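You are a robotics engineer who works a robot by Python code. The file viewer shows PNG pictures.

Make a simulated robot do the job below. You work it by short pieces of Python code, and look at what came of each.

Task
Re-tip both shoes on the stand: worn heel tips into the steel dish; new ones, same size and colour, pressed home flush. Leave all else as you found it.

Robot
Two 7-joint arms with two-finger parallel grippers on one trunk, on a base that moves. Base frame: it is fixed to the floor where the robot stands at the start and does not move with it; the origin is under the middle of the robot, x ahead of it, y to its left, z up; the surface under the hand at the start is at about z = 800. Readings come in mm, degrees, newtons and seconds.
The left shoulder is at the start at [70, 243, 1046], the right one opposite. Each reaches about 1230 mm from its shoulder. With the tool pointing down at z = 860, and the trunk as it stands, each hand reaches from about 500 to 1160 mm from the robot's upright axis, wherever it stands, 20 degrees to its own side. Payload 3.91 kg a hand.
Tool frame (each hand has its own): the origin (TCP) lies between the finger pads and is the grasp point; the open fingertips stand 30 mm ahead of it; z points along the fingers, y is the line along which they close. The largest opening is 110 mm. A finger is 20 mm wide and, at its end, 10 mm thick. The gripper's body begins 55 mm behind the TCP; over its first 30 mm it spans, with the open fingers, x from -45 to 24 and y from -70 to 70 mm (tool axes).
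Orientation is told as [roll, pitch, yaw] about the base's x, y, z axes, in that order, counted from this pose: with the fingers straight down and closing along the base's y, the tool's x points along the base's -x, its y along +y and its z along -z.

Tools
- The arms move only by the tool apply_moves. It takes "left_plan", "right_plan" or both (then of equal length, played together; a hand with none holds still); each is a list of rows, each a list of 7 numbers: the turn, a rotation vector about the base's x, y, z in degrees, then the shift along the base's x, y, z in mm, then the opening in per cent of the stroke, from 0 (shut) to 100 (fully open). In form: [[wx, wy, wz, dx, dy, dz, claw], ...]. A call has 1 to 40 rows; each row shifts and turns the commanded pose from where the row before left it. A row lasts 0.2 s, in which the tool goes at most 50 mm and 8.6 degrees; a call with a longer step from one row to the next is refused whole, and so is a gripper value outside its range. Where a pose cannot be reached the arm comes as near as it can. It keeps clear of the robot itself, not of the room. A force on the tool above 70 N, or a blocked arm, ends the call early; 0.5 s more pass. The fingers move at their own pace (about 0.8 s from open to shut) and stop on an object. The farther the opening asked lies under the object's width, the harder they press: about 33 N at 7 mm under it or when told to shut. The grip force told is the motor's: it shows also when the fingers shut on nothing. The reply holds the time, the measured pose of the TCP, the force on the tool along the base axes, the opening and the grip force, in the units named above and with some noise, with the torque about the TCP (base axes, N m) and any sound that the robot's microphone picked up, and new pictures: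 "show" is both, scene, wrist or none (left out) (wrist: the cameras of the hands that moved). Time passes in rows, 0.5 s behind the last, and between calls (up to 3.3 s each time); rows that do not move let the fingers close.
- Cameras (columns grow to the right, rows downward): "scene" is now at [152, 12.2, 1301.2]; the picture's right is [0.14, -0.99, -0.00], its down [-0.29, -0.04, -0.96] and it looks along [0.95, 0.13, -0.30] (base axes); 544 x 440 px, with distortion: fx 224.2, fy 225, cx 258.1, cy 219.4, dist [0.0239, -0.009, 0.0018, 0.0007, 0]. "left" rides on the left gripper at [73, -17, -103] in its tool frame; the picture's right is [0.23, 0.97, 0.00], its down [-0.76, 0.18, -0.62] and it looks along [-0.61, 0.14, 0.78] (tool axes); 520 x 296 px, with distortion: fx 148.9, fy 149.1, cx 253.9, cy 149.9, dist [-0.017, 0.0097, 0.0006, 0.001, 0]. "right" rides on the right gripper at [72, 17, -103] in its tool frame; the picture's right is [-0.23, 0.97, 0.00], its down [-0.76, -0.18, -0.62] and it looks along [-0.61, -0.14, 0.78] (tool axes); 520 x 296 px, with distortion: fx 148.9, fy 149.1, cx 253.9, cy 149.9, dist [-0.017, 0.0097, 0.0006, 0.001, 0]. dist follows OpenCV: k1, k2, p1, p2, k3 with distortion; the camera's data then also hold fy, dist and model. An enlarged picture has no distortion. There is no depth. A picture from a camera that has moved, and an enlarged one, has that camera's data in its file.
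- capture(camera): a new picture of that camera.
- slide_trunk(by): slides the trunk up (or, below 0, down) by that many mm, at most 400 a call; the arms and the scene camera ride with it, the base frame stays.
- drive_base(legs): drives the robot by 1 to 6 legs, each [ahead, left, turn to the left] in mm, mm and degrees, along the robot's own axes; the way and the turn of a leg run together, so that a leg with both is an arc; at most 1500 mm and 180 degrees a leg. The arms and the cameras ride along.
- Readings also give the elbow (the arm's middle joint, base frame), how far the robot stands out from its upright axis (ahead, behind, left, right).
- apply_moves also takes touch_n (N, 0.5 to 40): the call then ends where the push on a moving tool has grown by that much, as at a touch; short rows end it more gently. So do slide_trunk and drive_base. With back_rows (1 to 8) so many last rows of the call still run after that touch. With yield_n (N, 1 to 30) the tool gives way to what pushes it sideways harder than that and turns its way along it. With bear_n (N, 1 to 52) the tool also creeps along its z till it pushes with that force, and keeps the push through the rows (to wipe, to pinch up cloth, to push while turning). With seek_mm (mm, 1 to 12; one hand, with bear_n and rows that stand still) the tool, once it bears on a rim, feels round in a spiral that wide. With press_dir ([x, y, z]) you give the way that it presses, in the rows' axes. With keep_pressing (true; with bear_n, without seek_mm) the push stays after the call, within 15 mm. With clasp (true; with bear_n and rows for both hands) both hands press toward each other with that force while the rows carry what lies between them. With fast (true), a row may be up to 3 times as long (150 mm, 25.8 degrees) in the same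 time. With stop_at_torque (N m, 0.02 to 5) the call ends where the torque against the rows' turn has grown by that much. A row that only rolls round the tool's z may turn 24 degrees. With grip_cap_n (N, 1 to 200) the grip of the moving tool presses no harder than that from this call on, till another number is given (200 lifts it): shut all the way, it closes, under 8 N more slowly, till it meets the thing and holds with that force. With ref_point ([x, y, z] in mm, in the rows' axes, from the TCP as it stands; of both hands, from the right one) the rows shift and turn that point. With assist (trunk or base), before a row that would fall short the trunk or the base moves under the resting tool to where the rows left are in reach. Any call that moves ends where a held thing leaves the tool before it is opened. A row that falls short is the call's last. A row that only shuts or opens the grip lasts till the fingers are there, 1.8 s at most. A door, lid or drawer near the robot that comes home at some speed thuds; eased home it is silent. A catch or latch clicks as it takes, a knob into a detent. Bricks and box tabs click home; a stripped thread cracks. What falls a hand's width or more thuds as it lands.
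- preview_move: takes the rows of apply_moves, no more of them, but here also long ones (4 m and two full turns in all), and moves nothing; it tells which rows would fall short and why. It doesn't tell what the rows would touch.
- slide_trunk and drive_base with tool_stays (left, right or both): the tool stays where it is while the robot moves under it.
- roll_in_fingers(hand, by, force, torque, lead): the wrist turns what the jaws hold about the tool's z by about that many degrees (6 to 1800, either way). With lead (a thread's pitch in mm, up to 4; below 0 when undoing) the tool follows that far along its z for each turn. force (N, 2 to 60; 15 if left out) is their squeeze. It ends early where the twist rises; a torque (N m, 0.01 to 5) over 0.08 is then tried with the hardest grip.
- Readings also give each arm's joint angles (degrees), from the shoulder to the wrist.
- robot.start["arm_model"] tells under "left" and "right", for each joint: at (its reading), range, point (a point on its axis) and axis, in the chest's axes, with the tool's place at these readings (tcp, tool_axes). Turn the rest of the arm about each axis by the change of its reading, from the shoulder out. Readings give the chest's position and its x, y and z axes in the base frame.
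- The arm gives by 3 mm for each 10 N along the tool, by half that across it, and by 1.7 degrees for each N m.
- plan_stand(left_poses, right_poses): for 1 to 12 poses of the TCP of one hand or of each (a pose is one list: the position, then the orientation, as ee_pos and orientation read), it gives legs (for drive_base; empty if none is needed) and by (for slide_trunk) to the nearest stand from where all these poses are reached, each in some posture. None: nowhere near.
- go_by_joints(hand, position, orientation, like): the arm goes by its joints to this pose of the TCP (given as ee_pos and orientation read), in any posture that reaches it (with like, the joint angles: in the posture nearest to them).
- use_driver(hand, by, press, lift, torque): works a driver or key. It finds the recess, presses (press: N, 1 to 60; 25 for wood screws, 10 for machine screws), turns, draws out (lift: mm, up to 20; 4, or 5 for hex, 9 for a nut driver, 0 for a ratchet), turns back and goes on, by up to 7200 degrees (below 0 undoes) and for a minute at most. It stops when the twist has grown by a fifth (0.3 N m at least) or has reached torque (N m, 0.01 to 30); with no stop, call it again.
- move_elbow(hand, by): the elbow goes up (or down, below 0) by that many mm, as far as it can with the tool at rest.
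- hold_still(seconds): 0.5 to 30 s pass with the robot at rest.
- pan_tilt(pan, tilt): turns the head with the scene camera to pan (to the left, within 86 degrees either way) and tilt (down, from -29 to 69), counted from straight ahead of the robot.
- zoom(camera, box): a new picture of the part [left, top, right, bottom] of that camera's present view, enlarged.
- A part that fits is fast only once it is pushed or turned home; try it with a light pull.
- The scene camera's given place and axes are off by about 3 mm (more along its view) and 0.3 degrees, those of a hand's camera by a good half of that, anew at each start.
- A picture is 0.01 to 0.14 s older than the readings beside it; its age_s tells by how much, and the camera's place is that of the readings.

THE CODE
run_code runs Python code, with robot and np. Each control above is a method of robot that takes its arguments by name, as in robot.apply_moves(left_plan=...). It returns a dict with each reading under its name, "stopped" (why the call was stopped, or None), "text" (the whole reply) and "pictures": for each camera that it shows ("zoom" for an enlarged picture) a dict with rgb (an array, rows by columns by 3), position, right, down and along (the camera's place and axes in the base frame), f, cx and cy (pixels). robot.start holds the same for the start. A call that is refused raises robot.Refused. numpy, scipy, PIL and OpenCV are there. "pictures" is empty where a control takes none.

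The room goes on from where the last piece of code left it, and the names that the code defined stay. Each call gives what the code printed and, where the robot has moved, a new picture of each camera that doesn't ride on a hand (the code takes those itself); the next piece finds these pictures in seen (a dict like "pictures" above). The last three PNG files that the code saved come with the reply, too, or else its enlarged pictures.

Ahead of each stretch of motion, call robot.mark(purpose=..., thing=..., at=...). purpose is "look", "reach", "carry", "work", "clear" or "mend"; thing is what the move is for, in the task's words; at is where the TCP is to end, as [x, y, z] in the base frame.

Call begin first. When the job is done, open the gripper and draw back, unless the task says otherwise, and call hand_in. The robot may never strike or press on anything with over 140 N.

Request:
begin()

```text
The code runs in /workdir/runs/start0.
t: 0.0
left_ee_pos: [695.6, 253.8, 1193.4]
left_orientation: [0.0, 0.1, 0.0]
left_force: [0.2, -0.2, -0.2]
left_torque: [0.04, -0.02, -0.04]
left_opening: 110.3
left_gripper_force: 0.0
left_joint angles: [106.1, 48.8, -72.7, 103.4, -71.6, 115.3, -119.6]
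left_elbow: [438.1, 626.3, 1162.9]
right_ee_pos: [558.4, -396.9, 1186.0]
right_orientation: [0.0, 0.0, 0.0]
right_force: [1.0, 0.8, -0.1]
right_torque: [0.0, -0.02, 0.0]
right_opening: 110.0
right_gripper_force: 0.0
right_joint angles: [-3.5, 127.5, 23.1, 117.6, 130.8, -86.5, 35.5]
right_elbow: [126.7, -661.0, 1383.7]
trunk travel left (down, up): [-491.0, 449.0]
robot x, y, heading: [-0.4, -1.3, -0.1]
stands out: [758.0, 270.0, 718.0, 765.0]
chest position: [7.6, -0.8, 1044.8]
chest axes: [[1.0, 0.0, -0.0073], [0.0, 1.0, 0.0006], [0.0073, -0.0006, 1.0]]
head pan, tilt: [8.0, 16.8]
at 0 s; pictures: scene
```

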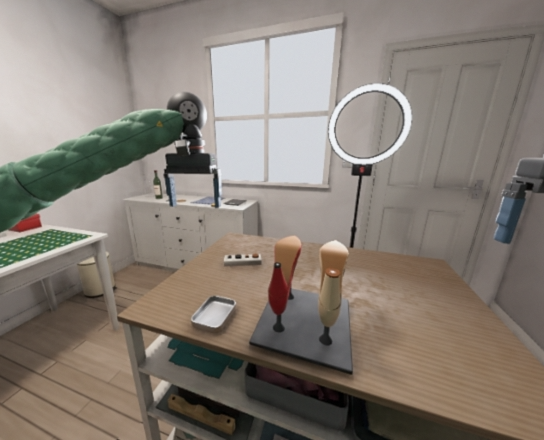

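```python
print(robot.start.keys())
print({k:v for k,v in robot.start['pictures']['scene'].items() if k!='rgb'})
from PIL import Image
z1=robot.zoom(camera='scene',box=[240,220,380,380])
z2=robot.zoom(camera='scene',box=[210,235,280,285])
z3=robot.zoom(camera='scene',box=[170,220,400,400])
for z in (z1,z2,z3): print({k:(v if k!='rgb' else v.shape) for k,v in z['pictures']['zoom'].items()})
```

```text
dict_keys(['stopped', 'text', 't', 'left_ee_pos', 'left_orientation', 'left_force', 'left_torque', 'left_opening', 'left_gripper_force', 'left_joint angles', 'left_elbow', 'right_ee_pos', 'right_orientation', 'right_force', 'right_torque', 'right_opening', 'right_gripper_force', 'right_joint angles', 'right_elbow', 'trunk travel left (down, up)', 'robot x, y, heading', 'stands out', 'chest position', 'chest axes', 'head pan, tilt', 'pictures', 'arm_model'])
{'position': array([ 152. ,   12.2, 1301.2]), 'right': array([ 0.1393, -0.9903, -0.0016]), 'down': array([-0.2925, -0.0396, -0.9554]), 'along': array([ 0.9461,  0.1335, -0.2952]), 'f': 224.2, 'cx': 258.1, 'cy': 219.4, 'fy': 225.0, 'dist': array([ 0.0239, -0.009 ,  0.0018,  0.0007,  0.    ]), 'model': 'radial', 'age_s': 0.036}
{'position': array([ 152. ,   12.2, 1301.2]), 'right': array([ 0.1393, -0.9903, -0.0016]), 'down': array([-0.2925, -0.0396, -0.9554]), 'along': array([ 0.9461,  0.1335, -0.2952]), 'f': 629.0, 'cx': 127.6, 'cy': -1.5, 'age_s': 0.036, 'rgb': (442, 544, 3)}
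{'position': array([ 152. ,   12.2, 1301.2]), 'right': array([ 0.1393, -0.9903, -0.0016]), 'down': array([-0.2925, -0.0396, -0.9554]), 'along': array([ 0.9461,  0.1335, -0.2952]), 'f': 1744.6, 'cx': 373.8, 'cy': -93.0, 'age_s': 0.036, 'rgb': (442, 544, 3)}
{'position': array([ 152. ,   12.2, 1301.2]), 'right': array([ 0.1393, -0.9903, -0.0016]), 'down': array([-0.2925, -0.0396, -0.9554]), 'along': array([ 0.9461,  0.1335, -0.2952]), 'f': 533.9, 'cx': 209.1, 'cy': 9.3, 'age_s': 0.036, 'rgb': (442, 544, 3)}
at 0 s; pictures: 002_zoom.png, 003_zoom.png, 004_zoom.png
```

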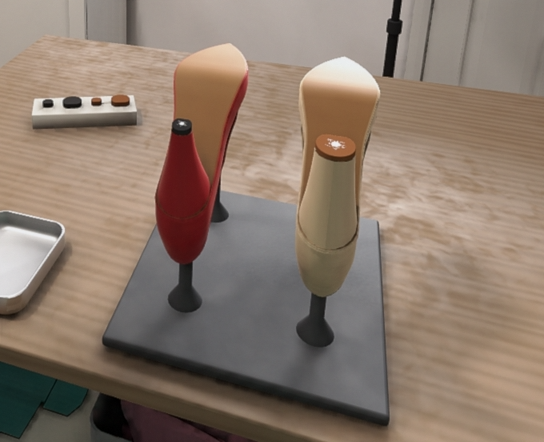

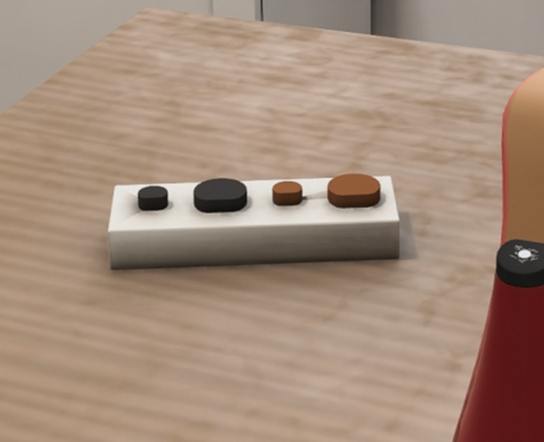

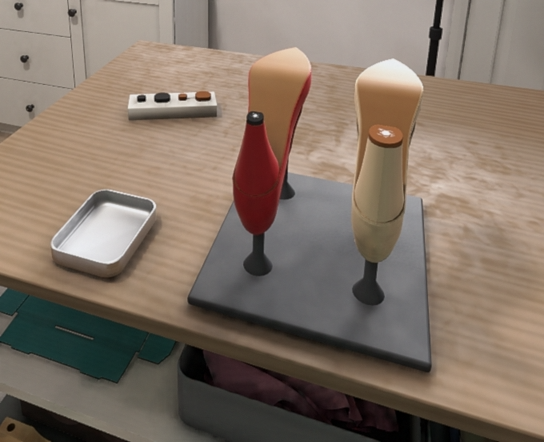

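```python
import cv2
def P(r,k=None):
    p=r['pictures']; return p[k] if k else list(p.values())[0]
def info(p): print({k:(v if k!='rgb' else v.shape) for k,v in p.items()})
def save(p,name,s=1):
    im=p['rgb'] if isinstance(p,dict) else p
    if s!=1: im=cv2.resize(im,None,fx=s,fy=s,interpolation=cv2.INTER_CUBIC)
    Image.fromarray(im).save(name)
L0=P(robot.capture(camera='left')); R0=P(robot.capture(camera='right'))
info(L0);info(R0)
save(L0,'L0.png',2);save(R0,'R0.png',2)
zs=P(robot.zoom(camera='scene',box=[262,245,352,300]));info(zs);save(zs,'zs.png',2)
```

```text
{'position': array([ 623.8,  239.4, 1293.6]), 'right': array([-0.2286,  0.9735,  0.0015]), 'down': array([0.7621, 0.178 , 0.6225]), 'along': array([ 0.6058,  0.1434, -0.7826]), 'f': 148.9, 'cx': 253.9, 'cy': 149.9, 'fy': 149.1, 'dist': array([-0.017 ,  0.0097,  0.0006,  0.001 ,  0.    ]), 'model': 'radial', 'age_s': 0.039, 'rgb': (296, 520, 3)}
{'position': array([ 485.6, -382.3, 1290.2]), 'right': array([0.2277, 0.9738, 0.    ]), 'down': array([ 0.7619, -0.1782,  0.6227]), 'along': array([ 0.6063, -0.1418, -0.7824]), 'f': 148.9, 'cx': 253.9, 'cy': 149.9, 'fy': 149.1, 'dist': array([-0.017 ,  0.0097,  0.0006,  0.001 ,  0.    ]), 'model': 'radial', 'age_s': 0.038, 'rgb': (296, 520, 3)}
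{'position': array([ 152. ,   12.2, 1301.2]), 'right': array([ 0.1393, -0.9903, -0.0016]), 'down': array([-0.2925, -0.0396, -0.9554]), 'along': array([ 0.9461,  0.1335, -0.2952]), 'f': 1361.9, 'cx': -23.4, 'cy': -99.1, 'age_s': 0.036, 'rgb': (442, 544, 3)}
at 0 s; pictures: L0.png, R0.png, zs.png
```

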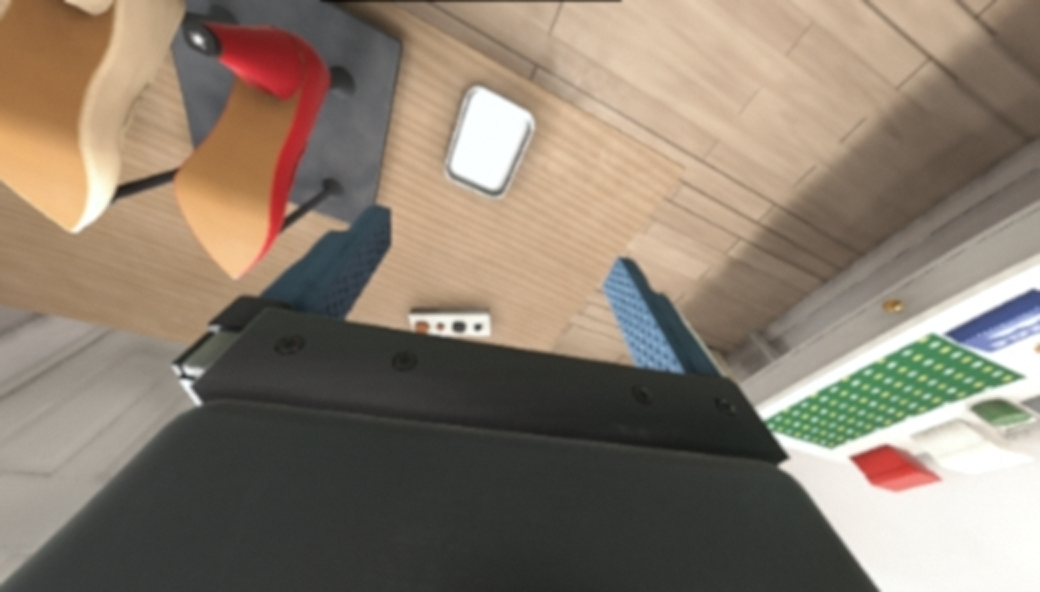

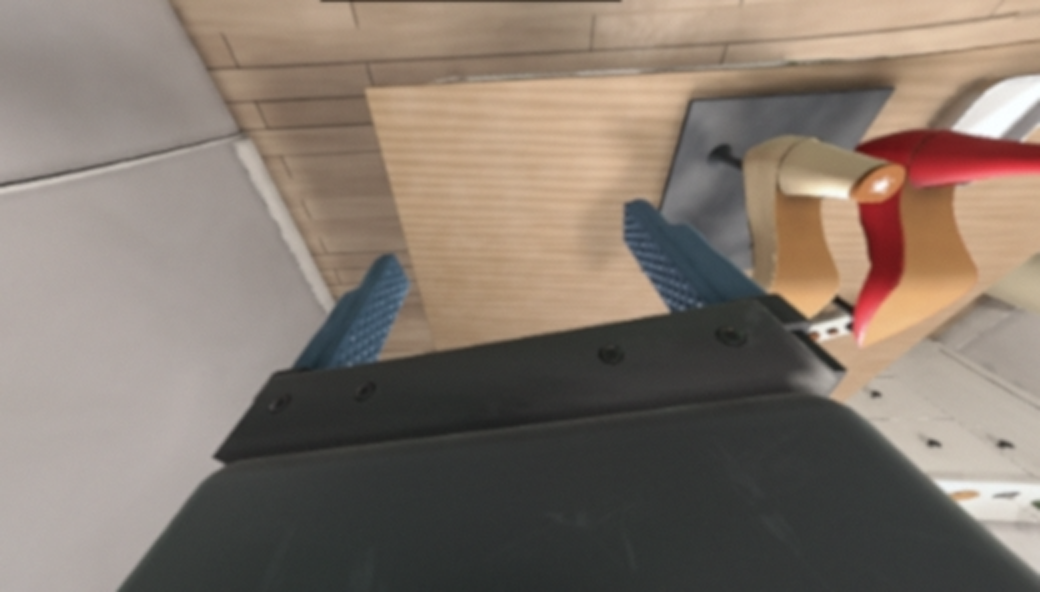

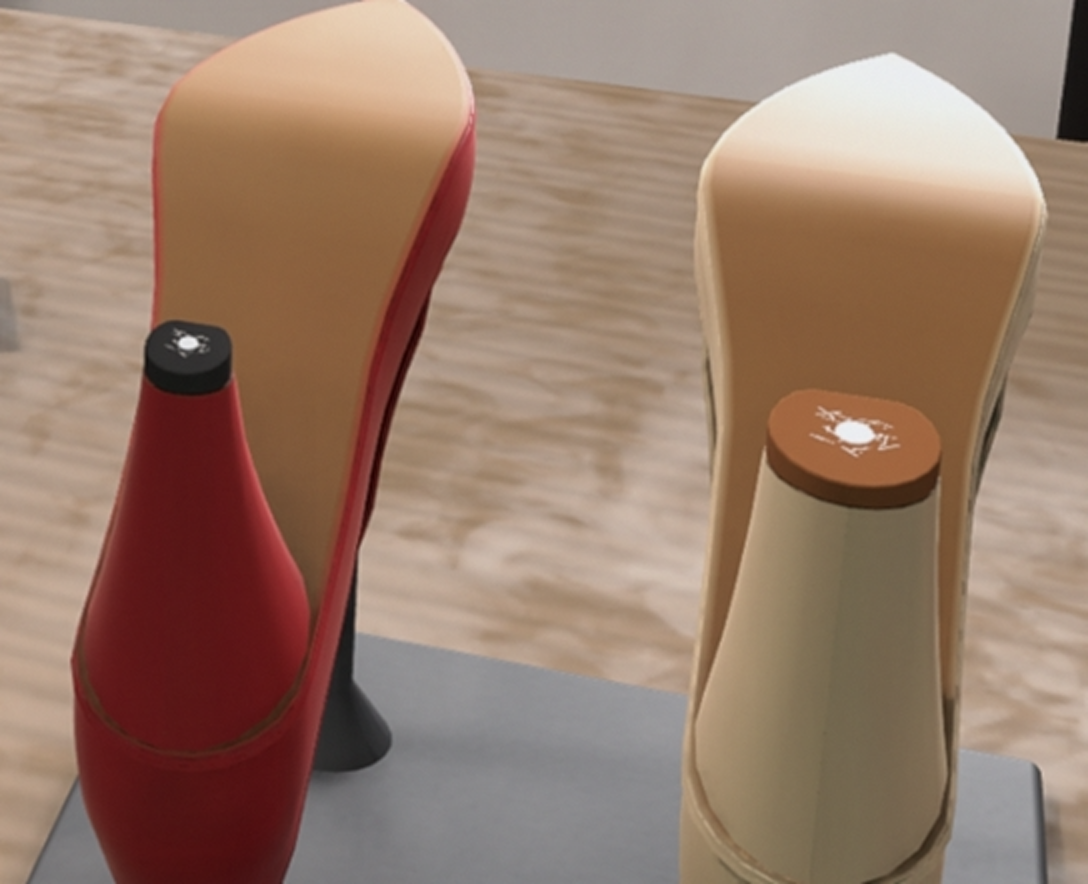

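```python
def zoom(cam,cx,cy,w):
    W,H=(544,440) if cam=='scene' else (520,296)
    h=w*H/W
    l=max(0,min(W-w,cx-w/2)); t=max(0,min(H-h,cy-h/2))
    return P(robot.zoom(camera=cam,box=[l,t,l+w,t+h]))
def ray(p,u,v):
    if 'dist' in p:
        K=np.array([[p['f'],0,p['cx']],[0,p['fy'],p['cy']],[0,0,1]])
        x,y=cv2.undistortPoints(np.array([[[u,v]]],float),K,np.array(p['dist']))[0,0]
    else:
        x=(u-p['cx'])/p['f'];y=(v-p['cy'])/p['f']
    d=x*p['right']+y*p['down']+p['along']
    return np.array(p['position'],float),d/np.linalg.norm(d)
def proj(p,X):
    d=np.atleast_2d(np.array(X,float))-p['position']
    c=np.stack([d@p['right'],d@p['down'],d@p['along']],1)
    if 'dist' in p:
        K=np.array([[p['f'],0,p['cx']],[0,p['fy'],p['cy']],[0,0,1]])
        o=cv2.projectPoints(c,np.zeros(3),np.zeros(3),K,np.array(p['dist']))[0][:,0]
    else:
        o=c[:,:2]/c[:,2:]*p['f']+[p['cx'],p['cy']]
    return o[0] if np.ndim(X)==1 else o
def atz(p,u,v,z):
    o,d=ray(p,u,v); return o+d*(z-o[2])/d[2]
def tri(*rays):
    A=np.zeros((3,3));b=np.zeros(3)
    for o,d in rays:
        M=np.eye(3)-np.outer(d,d);A+=M;b+=M@o
    X=np.linalg.solve(A,b)
    return X,[round(float(np.linalg.norm(np.cross(X-o,d))),2) for o,d in rays]
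np.set_printoptions(precision=2,suppress=True)
Lred=zoom('left',105,25,86);Lrack=zoom('left',226,162,86);Rbe=zoom('right',440,90,86)
for n,p in (('a',Lred),('b',Lrack),('c',Rbe)): info(p);save(p,n+'.png',2)
```

```text
{'position': array([ 623.8,  239.4, 1293.6]), 'right': array([-0.23,  0.97,  0.  ]), 'down': array([0.76, 0.18, 0.62]), 'along': array([ 0.61,  0.14, -0.78]), 'f': 876.2, 'cx': 1137.4, 'cy': 883.9, 'age_s': 0.039, 'rgb': (295, 520, 3)}
{'position': array([ 623.8,  239.4, 1293.6]), 'right': array([-0.23,  0.97,  0.  ]), 'down': array([0.76, 0.18, 0.62]), 'along': array([ 0.61,  0.14, -0.78]), 'f': 893.7, 'cx': 428.5, 'cy': 74.7, 'age_s': 0.039, 'rgb': (295, 520, 3)}
{'position': array([ 485.6, -382.3, 1290.2]), 'right': array([0.23, 0.97, 0.  ]), 'down': array([ 0.76, -0.18,  0.62]), 'along': array([ 0.61, -0.14, -0.78]), 'f': 883.4, 'cx': -834.0, 'cy': 503.0, 'age_s': 0.038, 'rgb': (295, 520, 3)}
at 0 s; pictures: a.png, b.png, c.png
```

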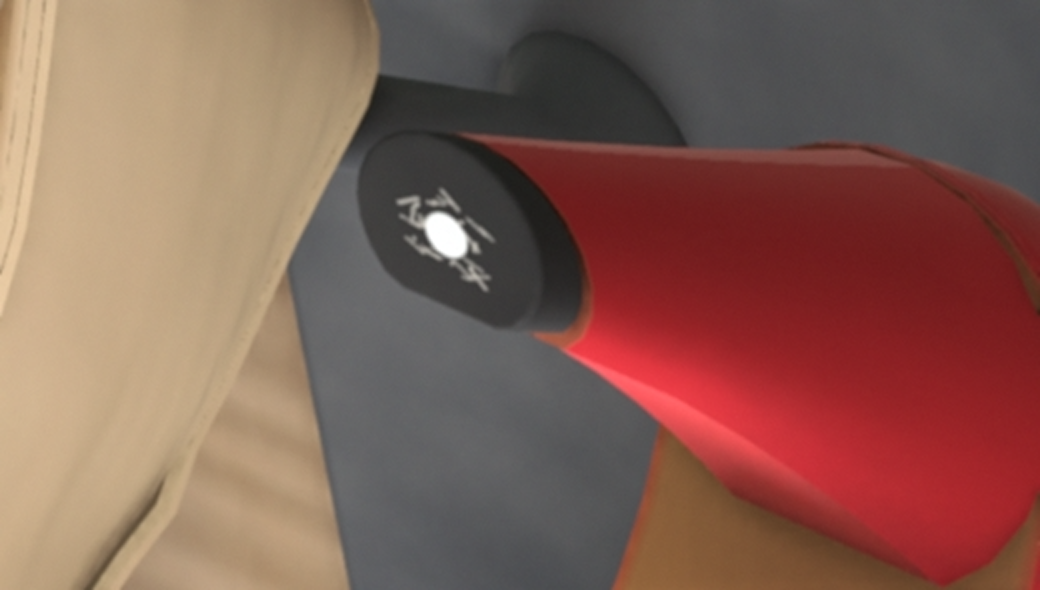

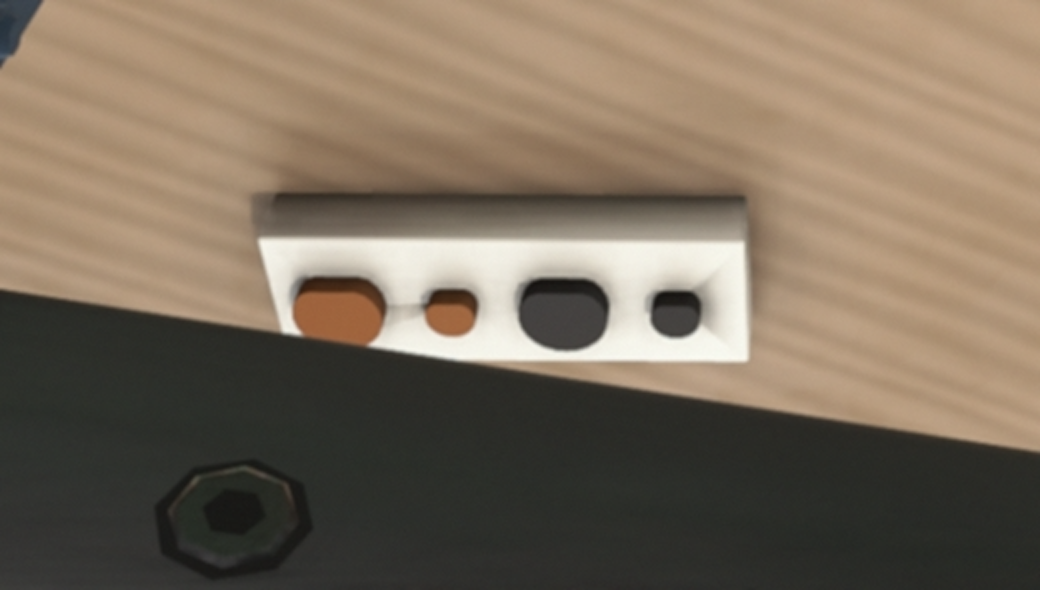

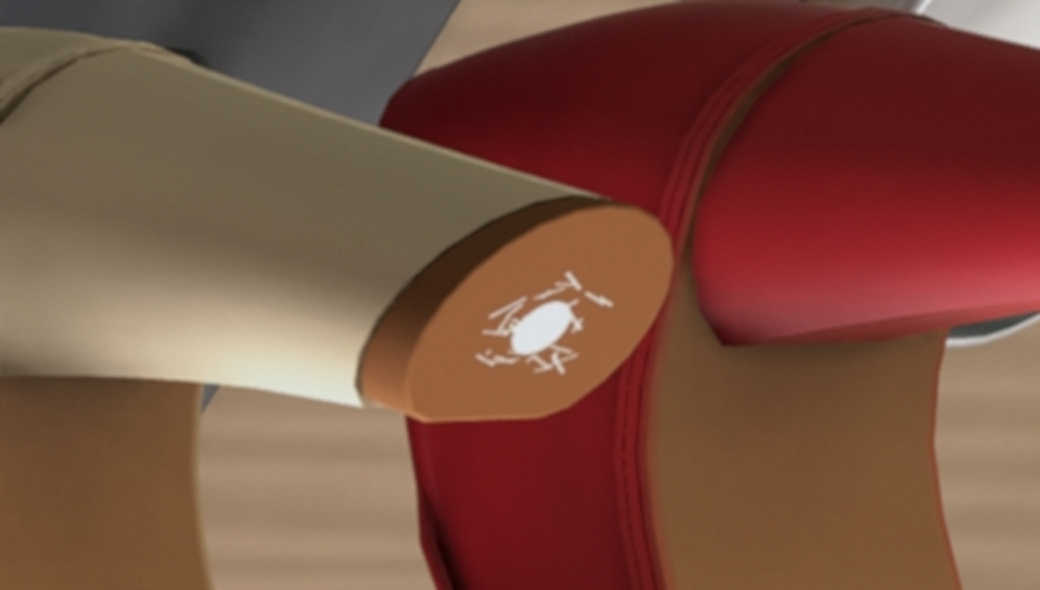

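```python
def h(u,v,s=2): return ((u+.5)/s-.5,(v+.5)/s-.5)
red,e=tri(ray(zs,*h(188,343)),ray(Lred,*h(446,235)));print(red,e)
be,e=tri(ray(zs,*h(854,432)),ray(Rbe,*h(541,328)));print(be,e)
Z2=P(z2)
for n,a,b in (('sb',(153,191),(676,317)),('lb',(220,187),(564,320)),('st',(287,186),(451,317)),('lt',(354,182),(340,319))):
    print(n,tri(ray(Z2,*a),ray(Lrack,*h(*b))))
for n,a,b in (('fl',(110,231),(745,241)),('fr',(399,221),(259,238)),('bl',(115,185),(749,361)),('bot',(110,268),(746,198))):
    print(n,tri(ray(Z2,*a),ray(Lrack,*h(*b))))
Sred=zoom('scene',277,267,45);Sbe=zoom('scene',333,272,45);Srack=zoom('scene',243,259,50)
for n,p in (('a',Sred),('b',Sbe),('c',Srack)): info(p);save(p,n+'.png',2)
```

```text
[ 659.05   34.64 1028.34] [0.48, 0.48]
[ 636.31  -93.68 1031.48] [0.87, 0.87]
sb (array([1073.67,  277.55,  829.1 ]), [1.31, 1.31])
lb (array([1084.22,  238.72,  829.16]), [1.2, 1.2])
st (array([1092.71,  199.12,  828.35]), [1.06, 1.06])
lt (array([1103.31,  160.02,  828.18]), [1.41, 1.41])
fl (array([1042.93,  296.  ,  817.11]), [1.51, 1.51])
fr (array([1080.84,  128.78,  816.3 ]), [0.42, 0.42])
bl (array([1100.56,  309.14,  817.96]), [1.1, 1.1])
bot (array([1042.36,  296.03,  793.54]), [0.56, 0.56])
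{'position': array([ 152. ,   12.2, 1301.2]), 'right': array([ 0.14, -0.99, -0.  ]), 'down': array([-0.29, -0.04, -0.96]), 'along': array([ 0.95,  0.13, -0.3 ]), 'f': 2716.1, 'cx': 43.2, 'cy': -352.2, 'age_s': 0.036, 'rgb': (442, 544, 3)}
{'position': array([ 152. ,   12.2, 1301.2]), 'right': array([ 0.14, -0.99, -0.  ]), 'down': array([-0.29, -0.04, -0.96]), 'along': array([ 0.95,  0.13, -0.3 ]), 'f': 2731.6, 'cx': -635.3, 'cy': -413.9, 'age_s': 0.036, 'rgb': (442, 544, 3)}
{'position': array([ 152. ,   12.2, 1301.2]), 'right': array([ 0.14, -0.99, -0.  ]), 'down': array([-0.29, -0.04, -0.96]), 'along': array([ 0.95,  0.13, -0.3 ]), 'f': 2443.0, 'cx': 436.4, 'cy': -207.9, 'age_s': 0.036, 'rgb': (442, 544, 3)}
at 0 s; pictures: a.png, b.png, c.png
```

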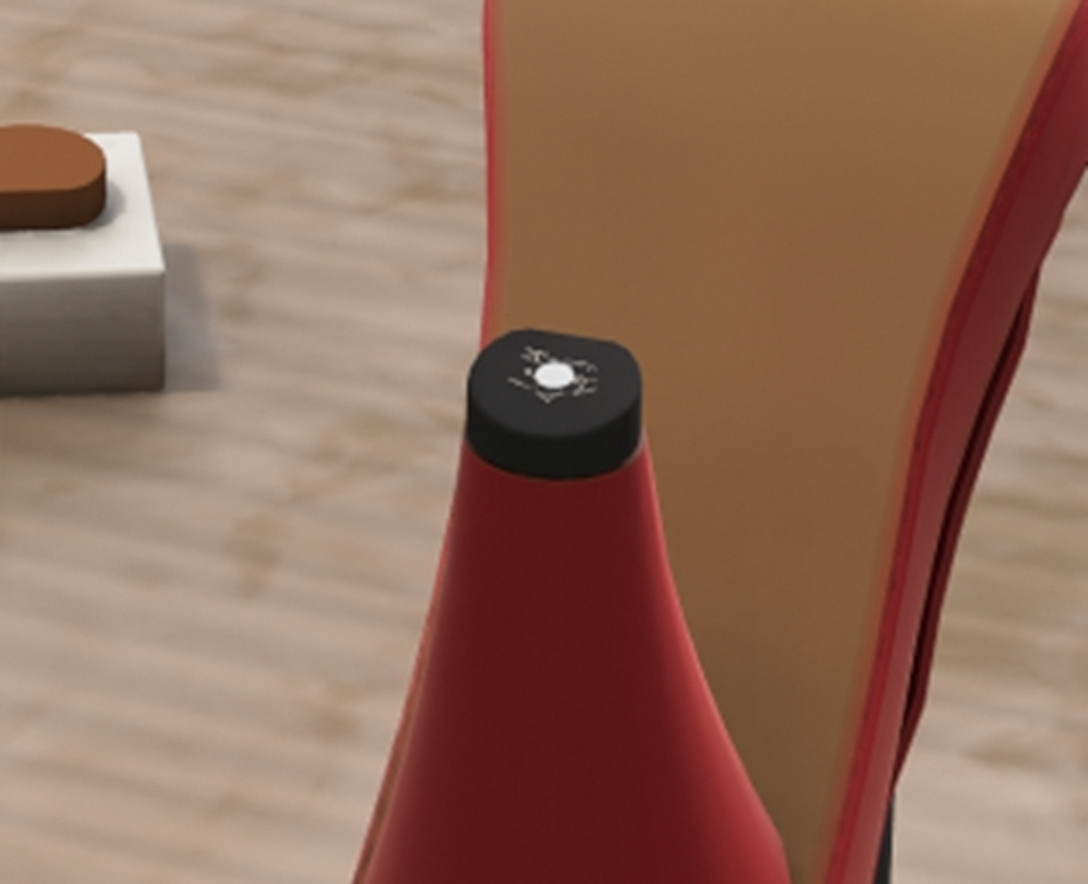

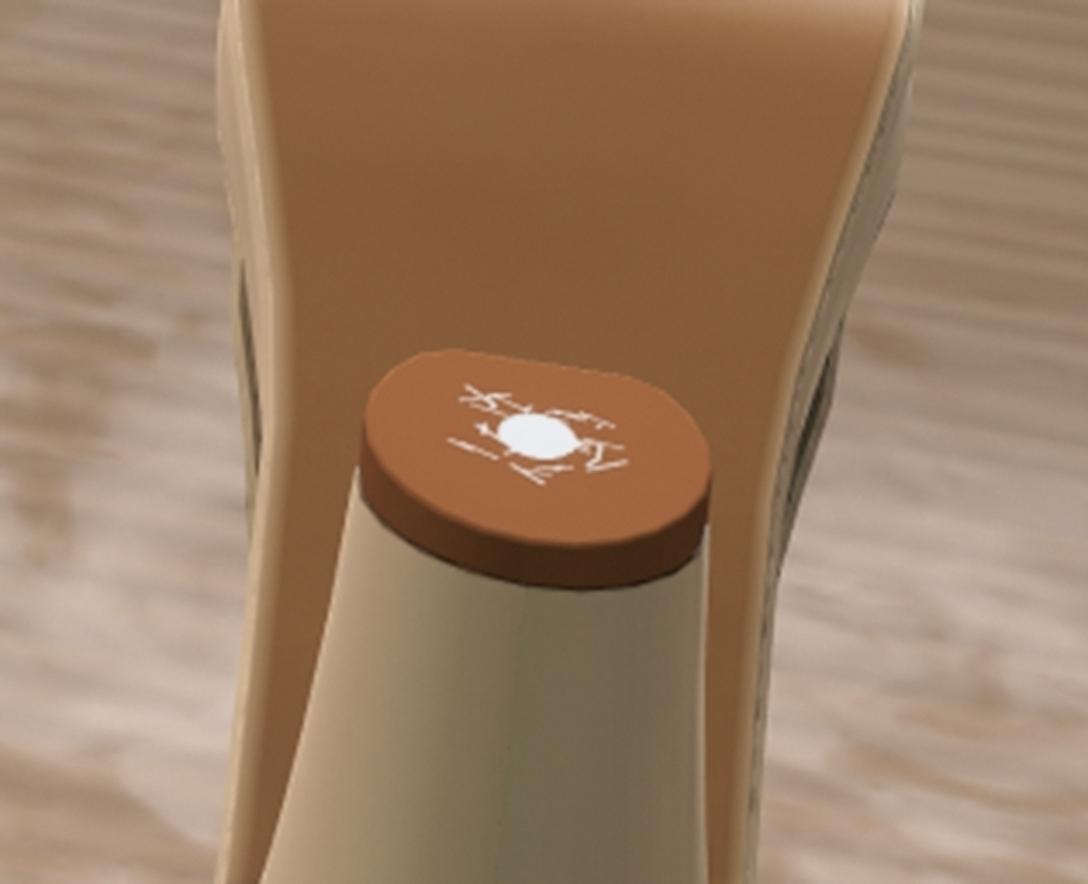

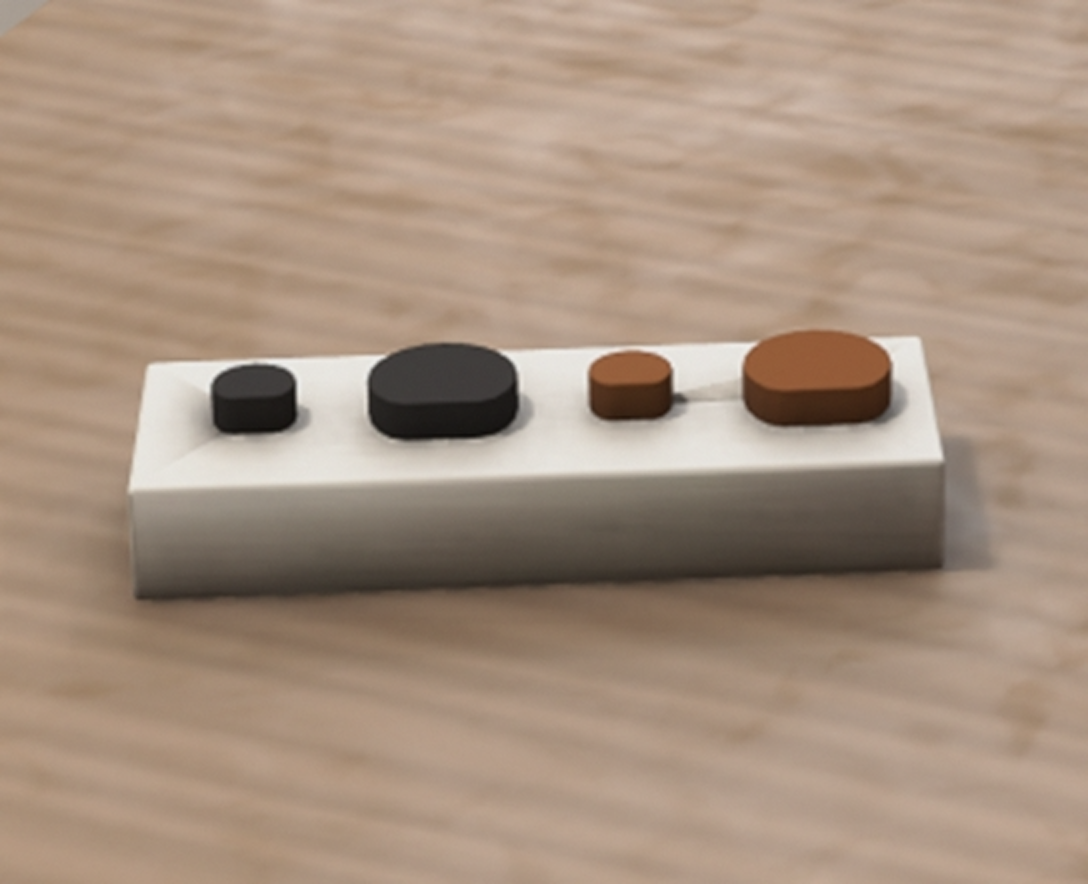

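```python
def rect(p,c,half,s,grid=5):
    n=int(2*half*s)
    g=(np.arange(n)-(n-1)/2)/s
    A,B=np.meshgrid(g,g)  # right=-y, down=-x
    X=np.stack([c[0]-B,c[1]-A,np.full_like(A,c[2])],-1).reshape(-1,3)
    uv=proj(p,X).reshape(n,n,2).astype(np.float32)
    im=cv2.remap(p['rgb'],uv[...,0],uv[...,1],cv2.INTER_CUBIC)
    if grid:
        for a in np.arange(-(half//grid)*grid,half+.1,grid):
            for b in np.arange(-(half//grid)*grid,half+.1,grid):
                cv2.circle(im,(int(round((n-1)/2+a*s)),int(round((n-1)/2+b*s))),1 if (a or b) else 2,(0,255,0) if (a or b) else (0,0,255),-1)
    return im
im=np.vstack([np.hstack([rect(Sred,red,25,10),rect(Lred,red,25,10)]),np.hstack([rect(Sbe,be,25,10),rect(Rbe,be,25,10)])])
save(im,'a.png')
im=np.hstack([rect(Srack,[1088,219,828.5],100,3,10),rect(Lrack,[1088,219,828.5],100,3,10)]);save(im,'b.png')
Z1=P(z1);Z3=P(z3)
save(np.hstack([rect(Z3,[780,50,810],300,1,50),rect(L0,[780,50,810],300,1,50)]),'c.png')
for uv in [(103,340),(389,415),(380,222)]: print(atz(Z1,*uv,810))
for uv in [(692,100),(893,87)]: print(atz(R0,*h(*uv),810))
print(tri(ray(Z1,103,340),ray(R0,*h(893,87)),ray(L0,*h(402,42))))
print(tri(ray(Z1,389,415),ray(R0,*h(692,100))))
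print('dish',tri(ray(Z3,106,225),ray(L0,*h(490,141))))
print('toe',tri(ray(zs,*h(893,53)),ray(L0,*h(76,232))),tri(ray(Z1,230,43),ray(L0,*h(236,278))))
```

```text
[623.89 103.17 810.  ]
[ 580.68 -148.77  810.  ]
[ 846.34 -202.7   810.  ]
[ 578.05 -149.79  810.  ]
[625.39  99.56 810.  ]
(array([629.57, 105.07, 803.88]), [0.78, 2.49, 2.23])
(array([ 578.88, -149.12,  810.58]), [1.21, 1.21])
dish (array([713.89, 231.65, 822.37]), [2.71, 2.71])
toe (array([ 844.58, -139.03, 1025.72]), [0.78, 0.78]) (array([ 869.8 ,  -10.3 , 1025.37]), [1.09, 1.09])
at 0 s; pictures: a.png, b.png, c.png
```

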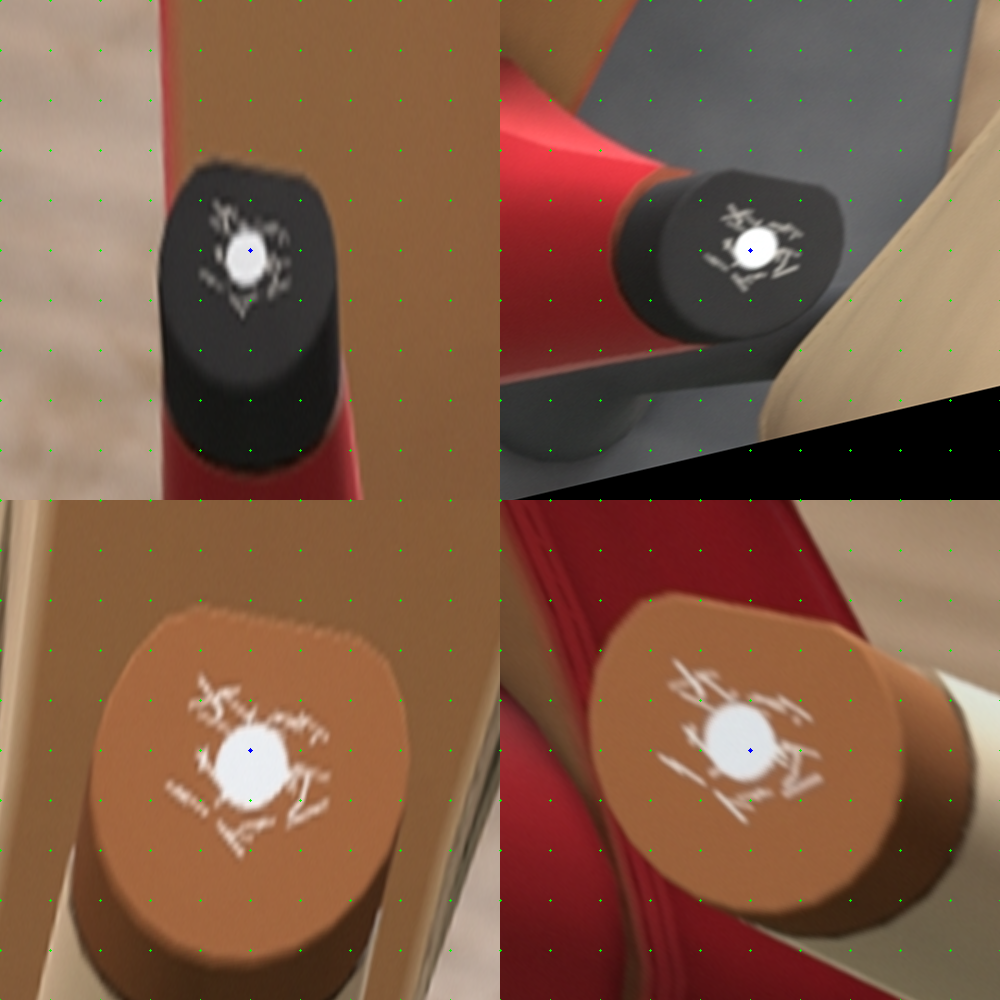

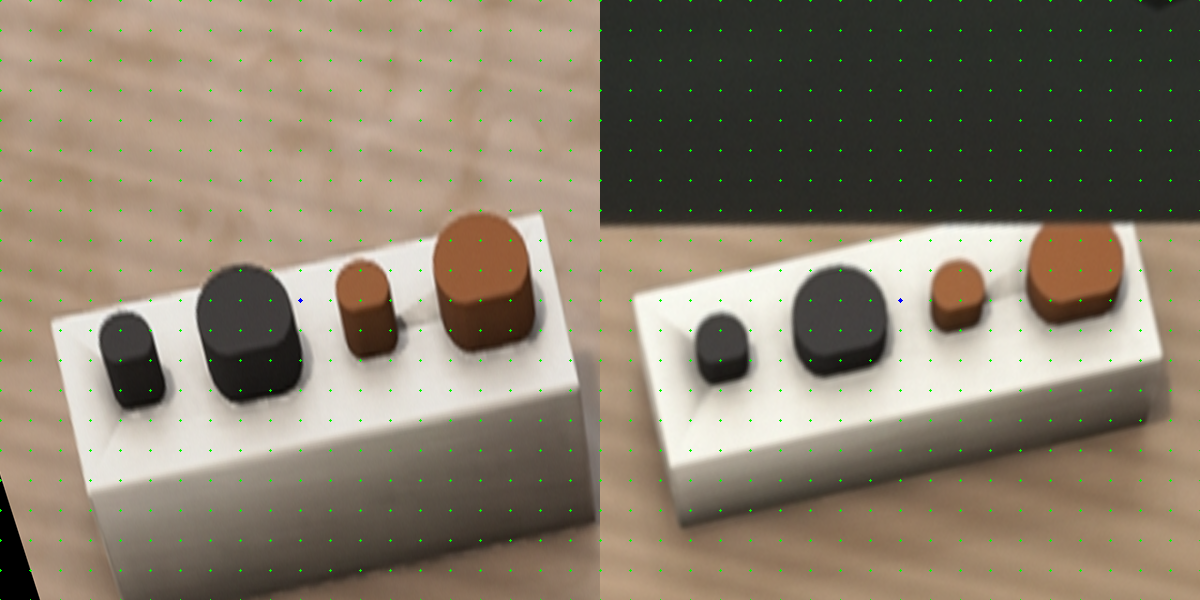

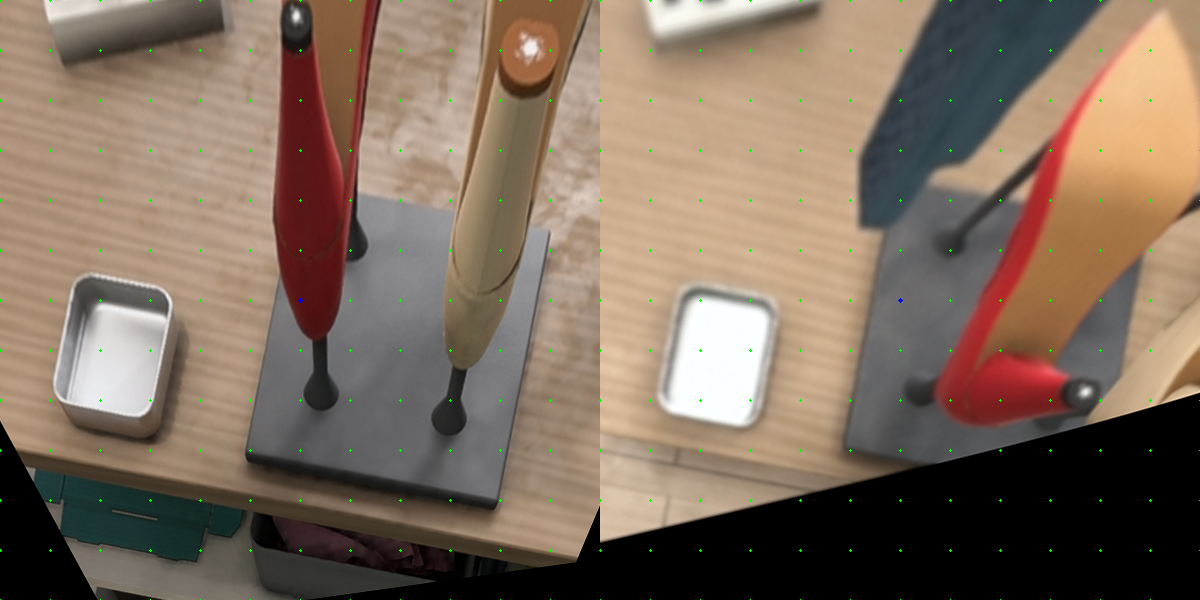

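```python
from scipy.spatial.transform import Rotation as Rot
am=robot.start['arm_model']['left']
print(am)
cur=np.array(robot.start['left_ee_pos'])
def prev(wps,p0,y0):
    rows=[];p=np.array(p0,float);y=y0
    for q,yy in wps:
        rows.append([0,0,yy-y,*(np.array(q)-p),40]);p=np.array(q,float);y=yy
    print(robot.preview_move(left_plan=rows)['text'])
prev([([659,35,1090],-11),([659,35,1053],-11),([659,35,1090],-11),([715,232,1090],-11),([715,232,860],-11),([715,232,1090],-11),([636,-94,1090],-11),([636,-94,1053],-11),([715,232,1090],-11),([715,232,860],-11),([1074,277,900],-76),([1074,277,850],-76),([1000,250,1100],-40),([659,35,1100],79),([659,35,1050],79),([659,35,1100],79),([1000,160,1100],-40),([1103,160,850],-76),([1000,160,1100],-40),([636,-94,1100],79),([636,-94,1050],79)],cur,0)
```

```text
{'at': [106.13, 48.82, -72.72, 103.42, -71.59, 115.25, -119.57], 'range': [[-66.0, 170.0], [-23.0, 147.0], [-147.0, 147.0], [2.0, 144.0], [-164.0, 164.0], [-115.0, 115.0], [-172.0, 172.0]], 'point': [[62.3, 156.5, 1.1], [62.3, 243.2, 1.0], [164.7, 365.3, 31.4], [426.1, 626.9, 120.4], [524.6, 523.1, 200.5], [674.4, 256.3, 347.5], [675.1, 256.3, 292.5]], 'axis': [[0.0, -1.0, 0.0006], [-0.2848, 0.0006, 0.9586], [-0.6312, -0.7528, -0.187], [0.4863, -0.1962, -0.8515], [-0.4413, 0.7859, -0.4331], [0.8691, 0.4944, 0.0117], [-0.0137, 0.0005, 0.9999]], 'slides': [False, False, False, False, False, False, False], 'tcp': [677.0, 256.3, 157.6], 'tool_axes': [[-0.9999, -0.001, -0.0137], [-0.001, 1.0, -0.0005], [0.0137, -0.0005, -0.9999]]}
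Traceback (most recent call last):
  File "code6", line 10, in <module>
    prev([([659,35,1090],-11),([659,35,1053],-11),([659,35,1090],-11),([715,232,1090],-11),([715,232,860],-11),([715,232,1090],-11),([636,-94,1090],-11),([636,-94,1053],-11),([715,232,1090],-11),([715,232,860],-11),([1074,277,900],-76),([1074,277,850],-76),([1000,250,1100],-40),([659,35,1100],79),([659,35,1050],79),([659,35,1100],79),([1000,160,1100],-40),([1103,160,850],-76),([1000,160,1100],-40),([636,-94,1100],79),([636,-94,1050],79)],cur,0)
    ~~~~^^^^^^^^^^^^^^^^^^^^^^^^^^^^^^^^^^^^^^^^^^^^^^^^^^^^^^^^^^^^^^^^^^^^^^^^^^^^^^^^^^^^^^^^^^^^^^^^^^^^^^^^^^^^^^^^^^^^^^^^^^^^^^^^^^^^^^^^^^^^^^^^^^^^^^^^^^^^^^^^^^^^^^^^^^^^^^^^^^^^^^^^^^^^^^^^^^^^^^^^^^^^^^^^^^^^^^^^^^^^^^^^^^^^^^^^^^^^^^^^^^^^^^^^^^^^^^^^^^^^^^^^^^^^^^^^^^^^^^^^^^^^^^^^^^^^^^^^^^^^^^^^^^^^^^^^^^^^^^^^^^^^^^^^^^^^^^^^^^^^^^^^^^^^^^^^^^^^^^^^^^^^^^^^^^^^^^^^^^^^^^^^^^^^^^^^^^^^^^^^^^^^^^^^^^^^^^^^^^^^^^^^^^^^^^^^^^^^^^^^
  File "code6", line 9, in prev
    print(robot.preview_move(left_plan=rows)['text'])
          ~~~~~~~~~~~~~~~~~~^^^^^^^^^^^^^^^^
Refused: row 19 goes too far
at 0 s; pictures: scene
```

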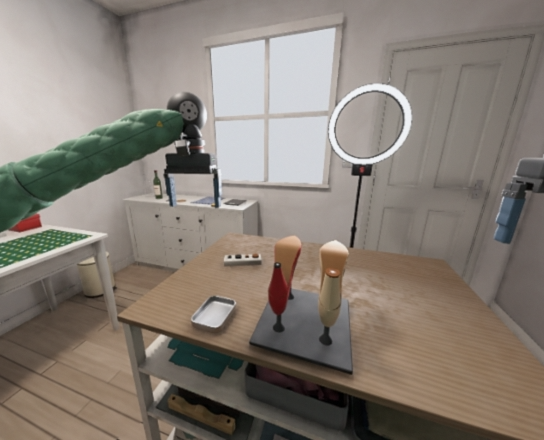

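```python
prev([([659,35,1090],-11),([659,35,1053],-11),([659,35,1090],-11),([715,232,1090],-11),([715,232,860],-11),([715,232,1090],-11),([636,-94,1090],-11),([636,-94,1053],-11),([715,232,1090],-11),([715,232,860],-11)],cur,0)
print('----')
prev([([715,232,860],-11),([1074,277,900],-76),([1074,277,850],-76),([1000,250,1100],-40),([659,35,1100],79),([659,35,1050],79),([659,35,1100],79),([1000,160,1100],-40),([1103,160,850],-76),([1000,160,1100],-40),([636,-94,1100],79),([636,-94,1050],79)],cur,0)
print('----')
prev([([715,232,860],-11),([1074,277,900],14),([1074,277,850],14),([1000,250,1100],50),([659,35,1100],169),([659,35,1050],169),([659,35,1100],169),([1000,160,1100],50),([1103,160,850],14),([1000,160,1100],50),([636,-94,1100],169),([636,-94,1050],169)],cur,0)
print('----')
prev([([715,232,860],-11),([1074,277,900],104),([1074,277,850],104),([1000,250,1100],140),([659,35,1100],259),([659,35,1050],259),([659,35,1100],259),([1000,160,1100],140),([1103,160,850],104),([1000,160,1100],140),([636,-94,1100],259),([636,-94,1050],259)],cur,0)
```

```text
every row is in reach
----
left hand would fall short: row 2, 3, 4, 5, 8, 9, 10, 11 (row 2: joint 7 at its end (1 is at the shoulder); short by 210.0 mm and 37.0 degrees; another posture of the arm reaches the last pose; with assist the robot looks for a place from which the rows are in reach)
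----
every row is in reach
----
every row is in reach
at 0 s; pictures: scene
```

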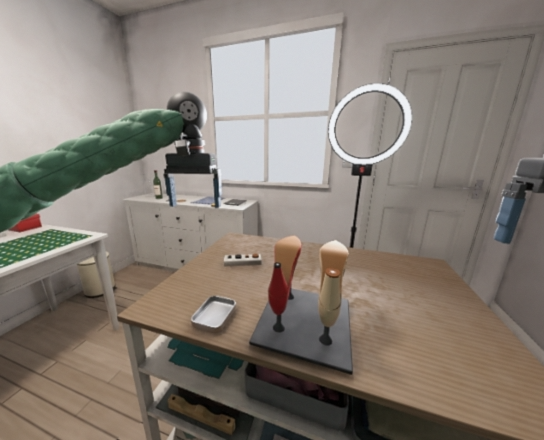

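```python
last=robot.start
cmd=dict(p=np.array(last['left_ee_pos'],float),yaw=0.0,g=100.0)
def rep(r):
    global last; last=r
    print({k:r[k] for k in r if k.startswith('left_') or k in('t','stopped','chest position')})
    for l in r['text'].split('\n'):
        if not l.startswith(('left_','right_','t:','trunk','robot x','stands','chest','head')): print('  >',l)
def path_rows(wps,yaw=None,g=None,step=40,astep=8.0,yaw_win=(0,1),g_win=(0,1),blend=60):
    pts=[cmd['p']]+[np.array(w,float) for w in wps]
    # rounded corners
    d=[pts[0]]
    for i in range(1,len(pts)-1):
        a,b,c=pts[i-1],pts[i],pts[i+1]
        ra=min(blend,np.linalg.norm(b-a)/2);rc=min(blend,np.linalg.norm(c-b)/2)
        A=b+(a-b)/np.linalg.norm(a-b)*ra;C=b+(c-b)/np.linalg.norm(c-b)*rc
        for t in np.linspace(0,1,12): d.append((1-t)**2*A+2*t*(1-t)*b+t*t*C)
    d.append(pts[-1]);d=np.array(d)
    s=np.r_[0,np.cumsum(np.linalg.norm(np.diff(d,axis=0),axis=1)+1e-9)]
    yaw=cmd['yaw'] if yaw is None else yaw; g=cmd['g'] if g is None else g
    for n in range(1,41):
        w=np.minimum(1,np.minimum(np.arange(n)+1,n-np.arange(n))/2.5);u=np.r_[0,np.cumsum(w)]/w.sum()
        Q=np.stack([np.interp(u*s[-1],s,d[:,k]) for k in range(3)],1)
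        Y=cmd['yaw']+(yaw-cmd['yaw'])*np.clip((u-yaw_win[0])/(yaw_win[1]-yaw_win[0]),0,1)
        G=cmd['g']+(g-cmd['g'])*np.clip((u-g_win[0])/(g_win[1]-g_win[0]),0,1)
        if np.linalg.norm(np.diff(Q,axis=0),axis=1).max()<=step and np.abs(np.diff(Y)).max()<=astep: break
    else: raise ValueError('too long')
    rows=[[0,0,float(Y[i+1]-Y[i]),*map(float,Q[i+1]-Q[i]),float(G[i+1])] for i in range(n)]
    return rows,dict(p=pts[-1].copy(),yaw=yaw,g=g)
def go(wps,yaw=None,g=None,step=40,astep=8.0,yaw_win=(0,1),g_win=(0,1),blend=60,still=0,**kw):
    rows,new=path_rows(wps,yaw,g,step,astep,yaw_win,g_win,blend)
    rows+=[[0,0,0,0,0,0,new['g']]]*still
    r=robot.apply_moves(left_plan=rows,**kw); cmd.update(new); rep(r)
    if r['stopped']: cmd['p']=np.array(r['left_ee_pos'],float)
    print('cmd',cmd,len(rows)); return r
def zat(cam,X,w):
    p=P(robot.capture(camera=cam));u,v=proj(p,X);return zoom(cam,u,v,w)
robot.mark(purpose='reach',thing='worn heel tip of the red shoe',at=[659,35,1053])
r=go([[659,35,1085]],yaw=-11,g=30)
L1=P(robot.capture(camera='left'));save(L1,'a.png',2)
L1red=zat('left',red+[0,0,10],86);save(L1red,'b.png',2)
L1be=zat('left',be,86)
S1red=zat('scene',red+[0,0,15],50);save(S1red,'c.png',2)
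S1be=zat('scene',be,45)
r1=r
```

```text
{'stopped': None, 't': 2.9, 'left_ee_pos': [656.3, 36.8, 1085.4], 'left_orientation': [0.0, 0.2, -10.9], 'left_force': [0.4, 0.7, -0.1], 'left_torque': [0.01, 0.0, -0.02], 'left_opening': 32.9, 'left_gripper_force': 0.0, 'left_joint angles': [110.7, 34.1, -88.2, 110.3, -69.4, 96.2, -113.2], 'left_elbow': [504.9, 516.1, 1213.4], 'chest position': [8.5, -2.0, 1045.7]}
  > left joints allow a turn about the tool's z of: [60.0, -320.0]
cmd {'p': array([ 659.,   35., 1085.]), 'yaw': -11, 'g': 30} 8
at 3 s; pictures: scene, a.png, b.png, c.png
```

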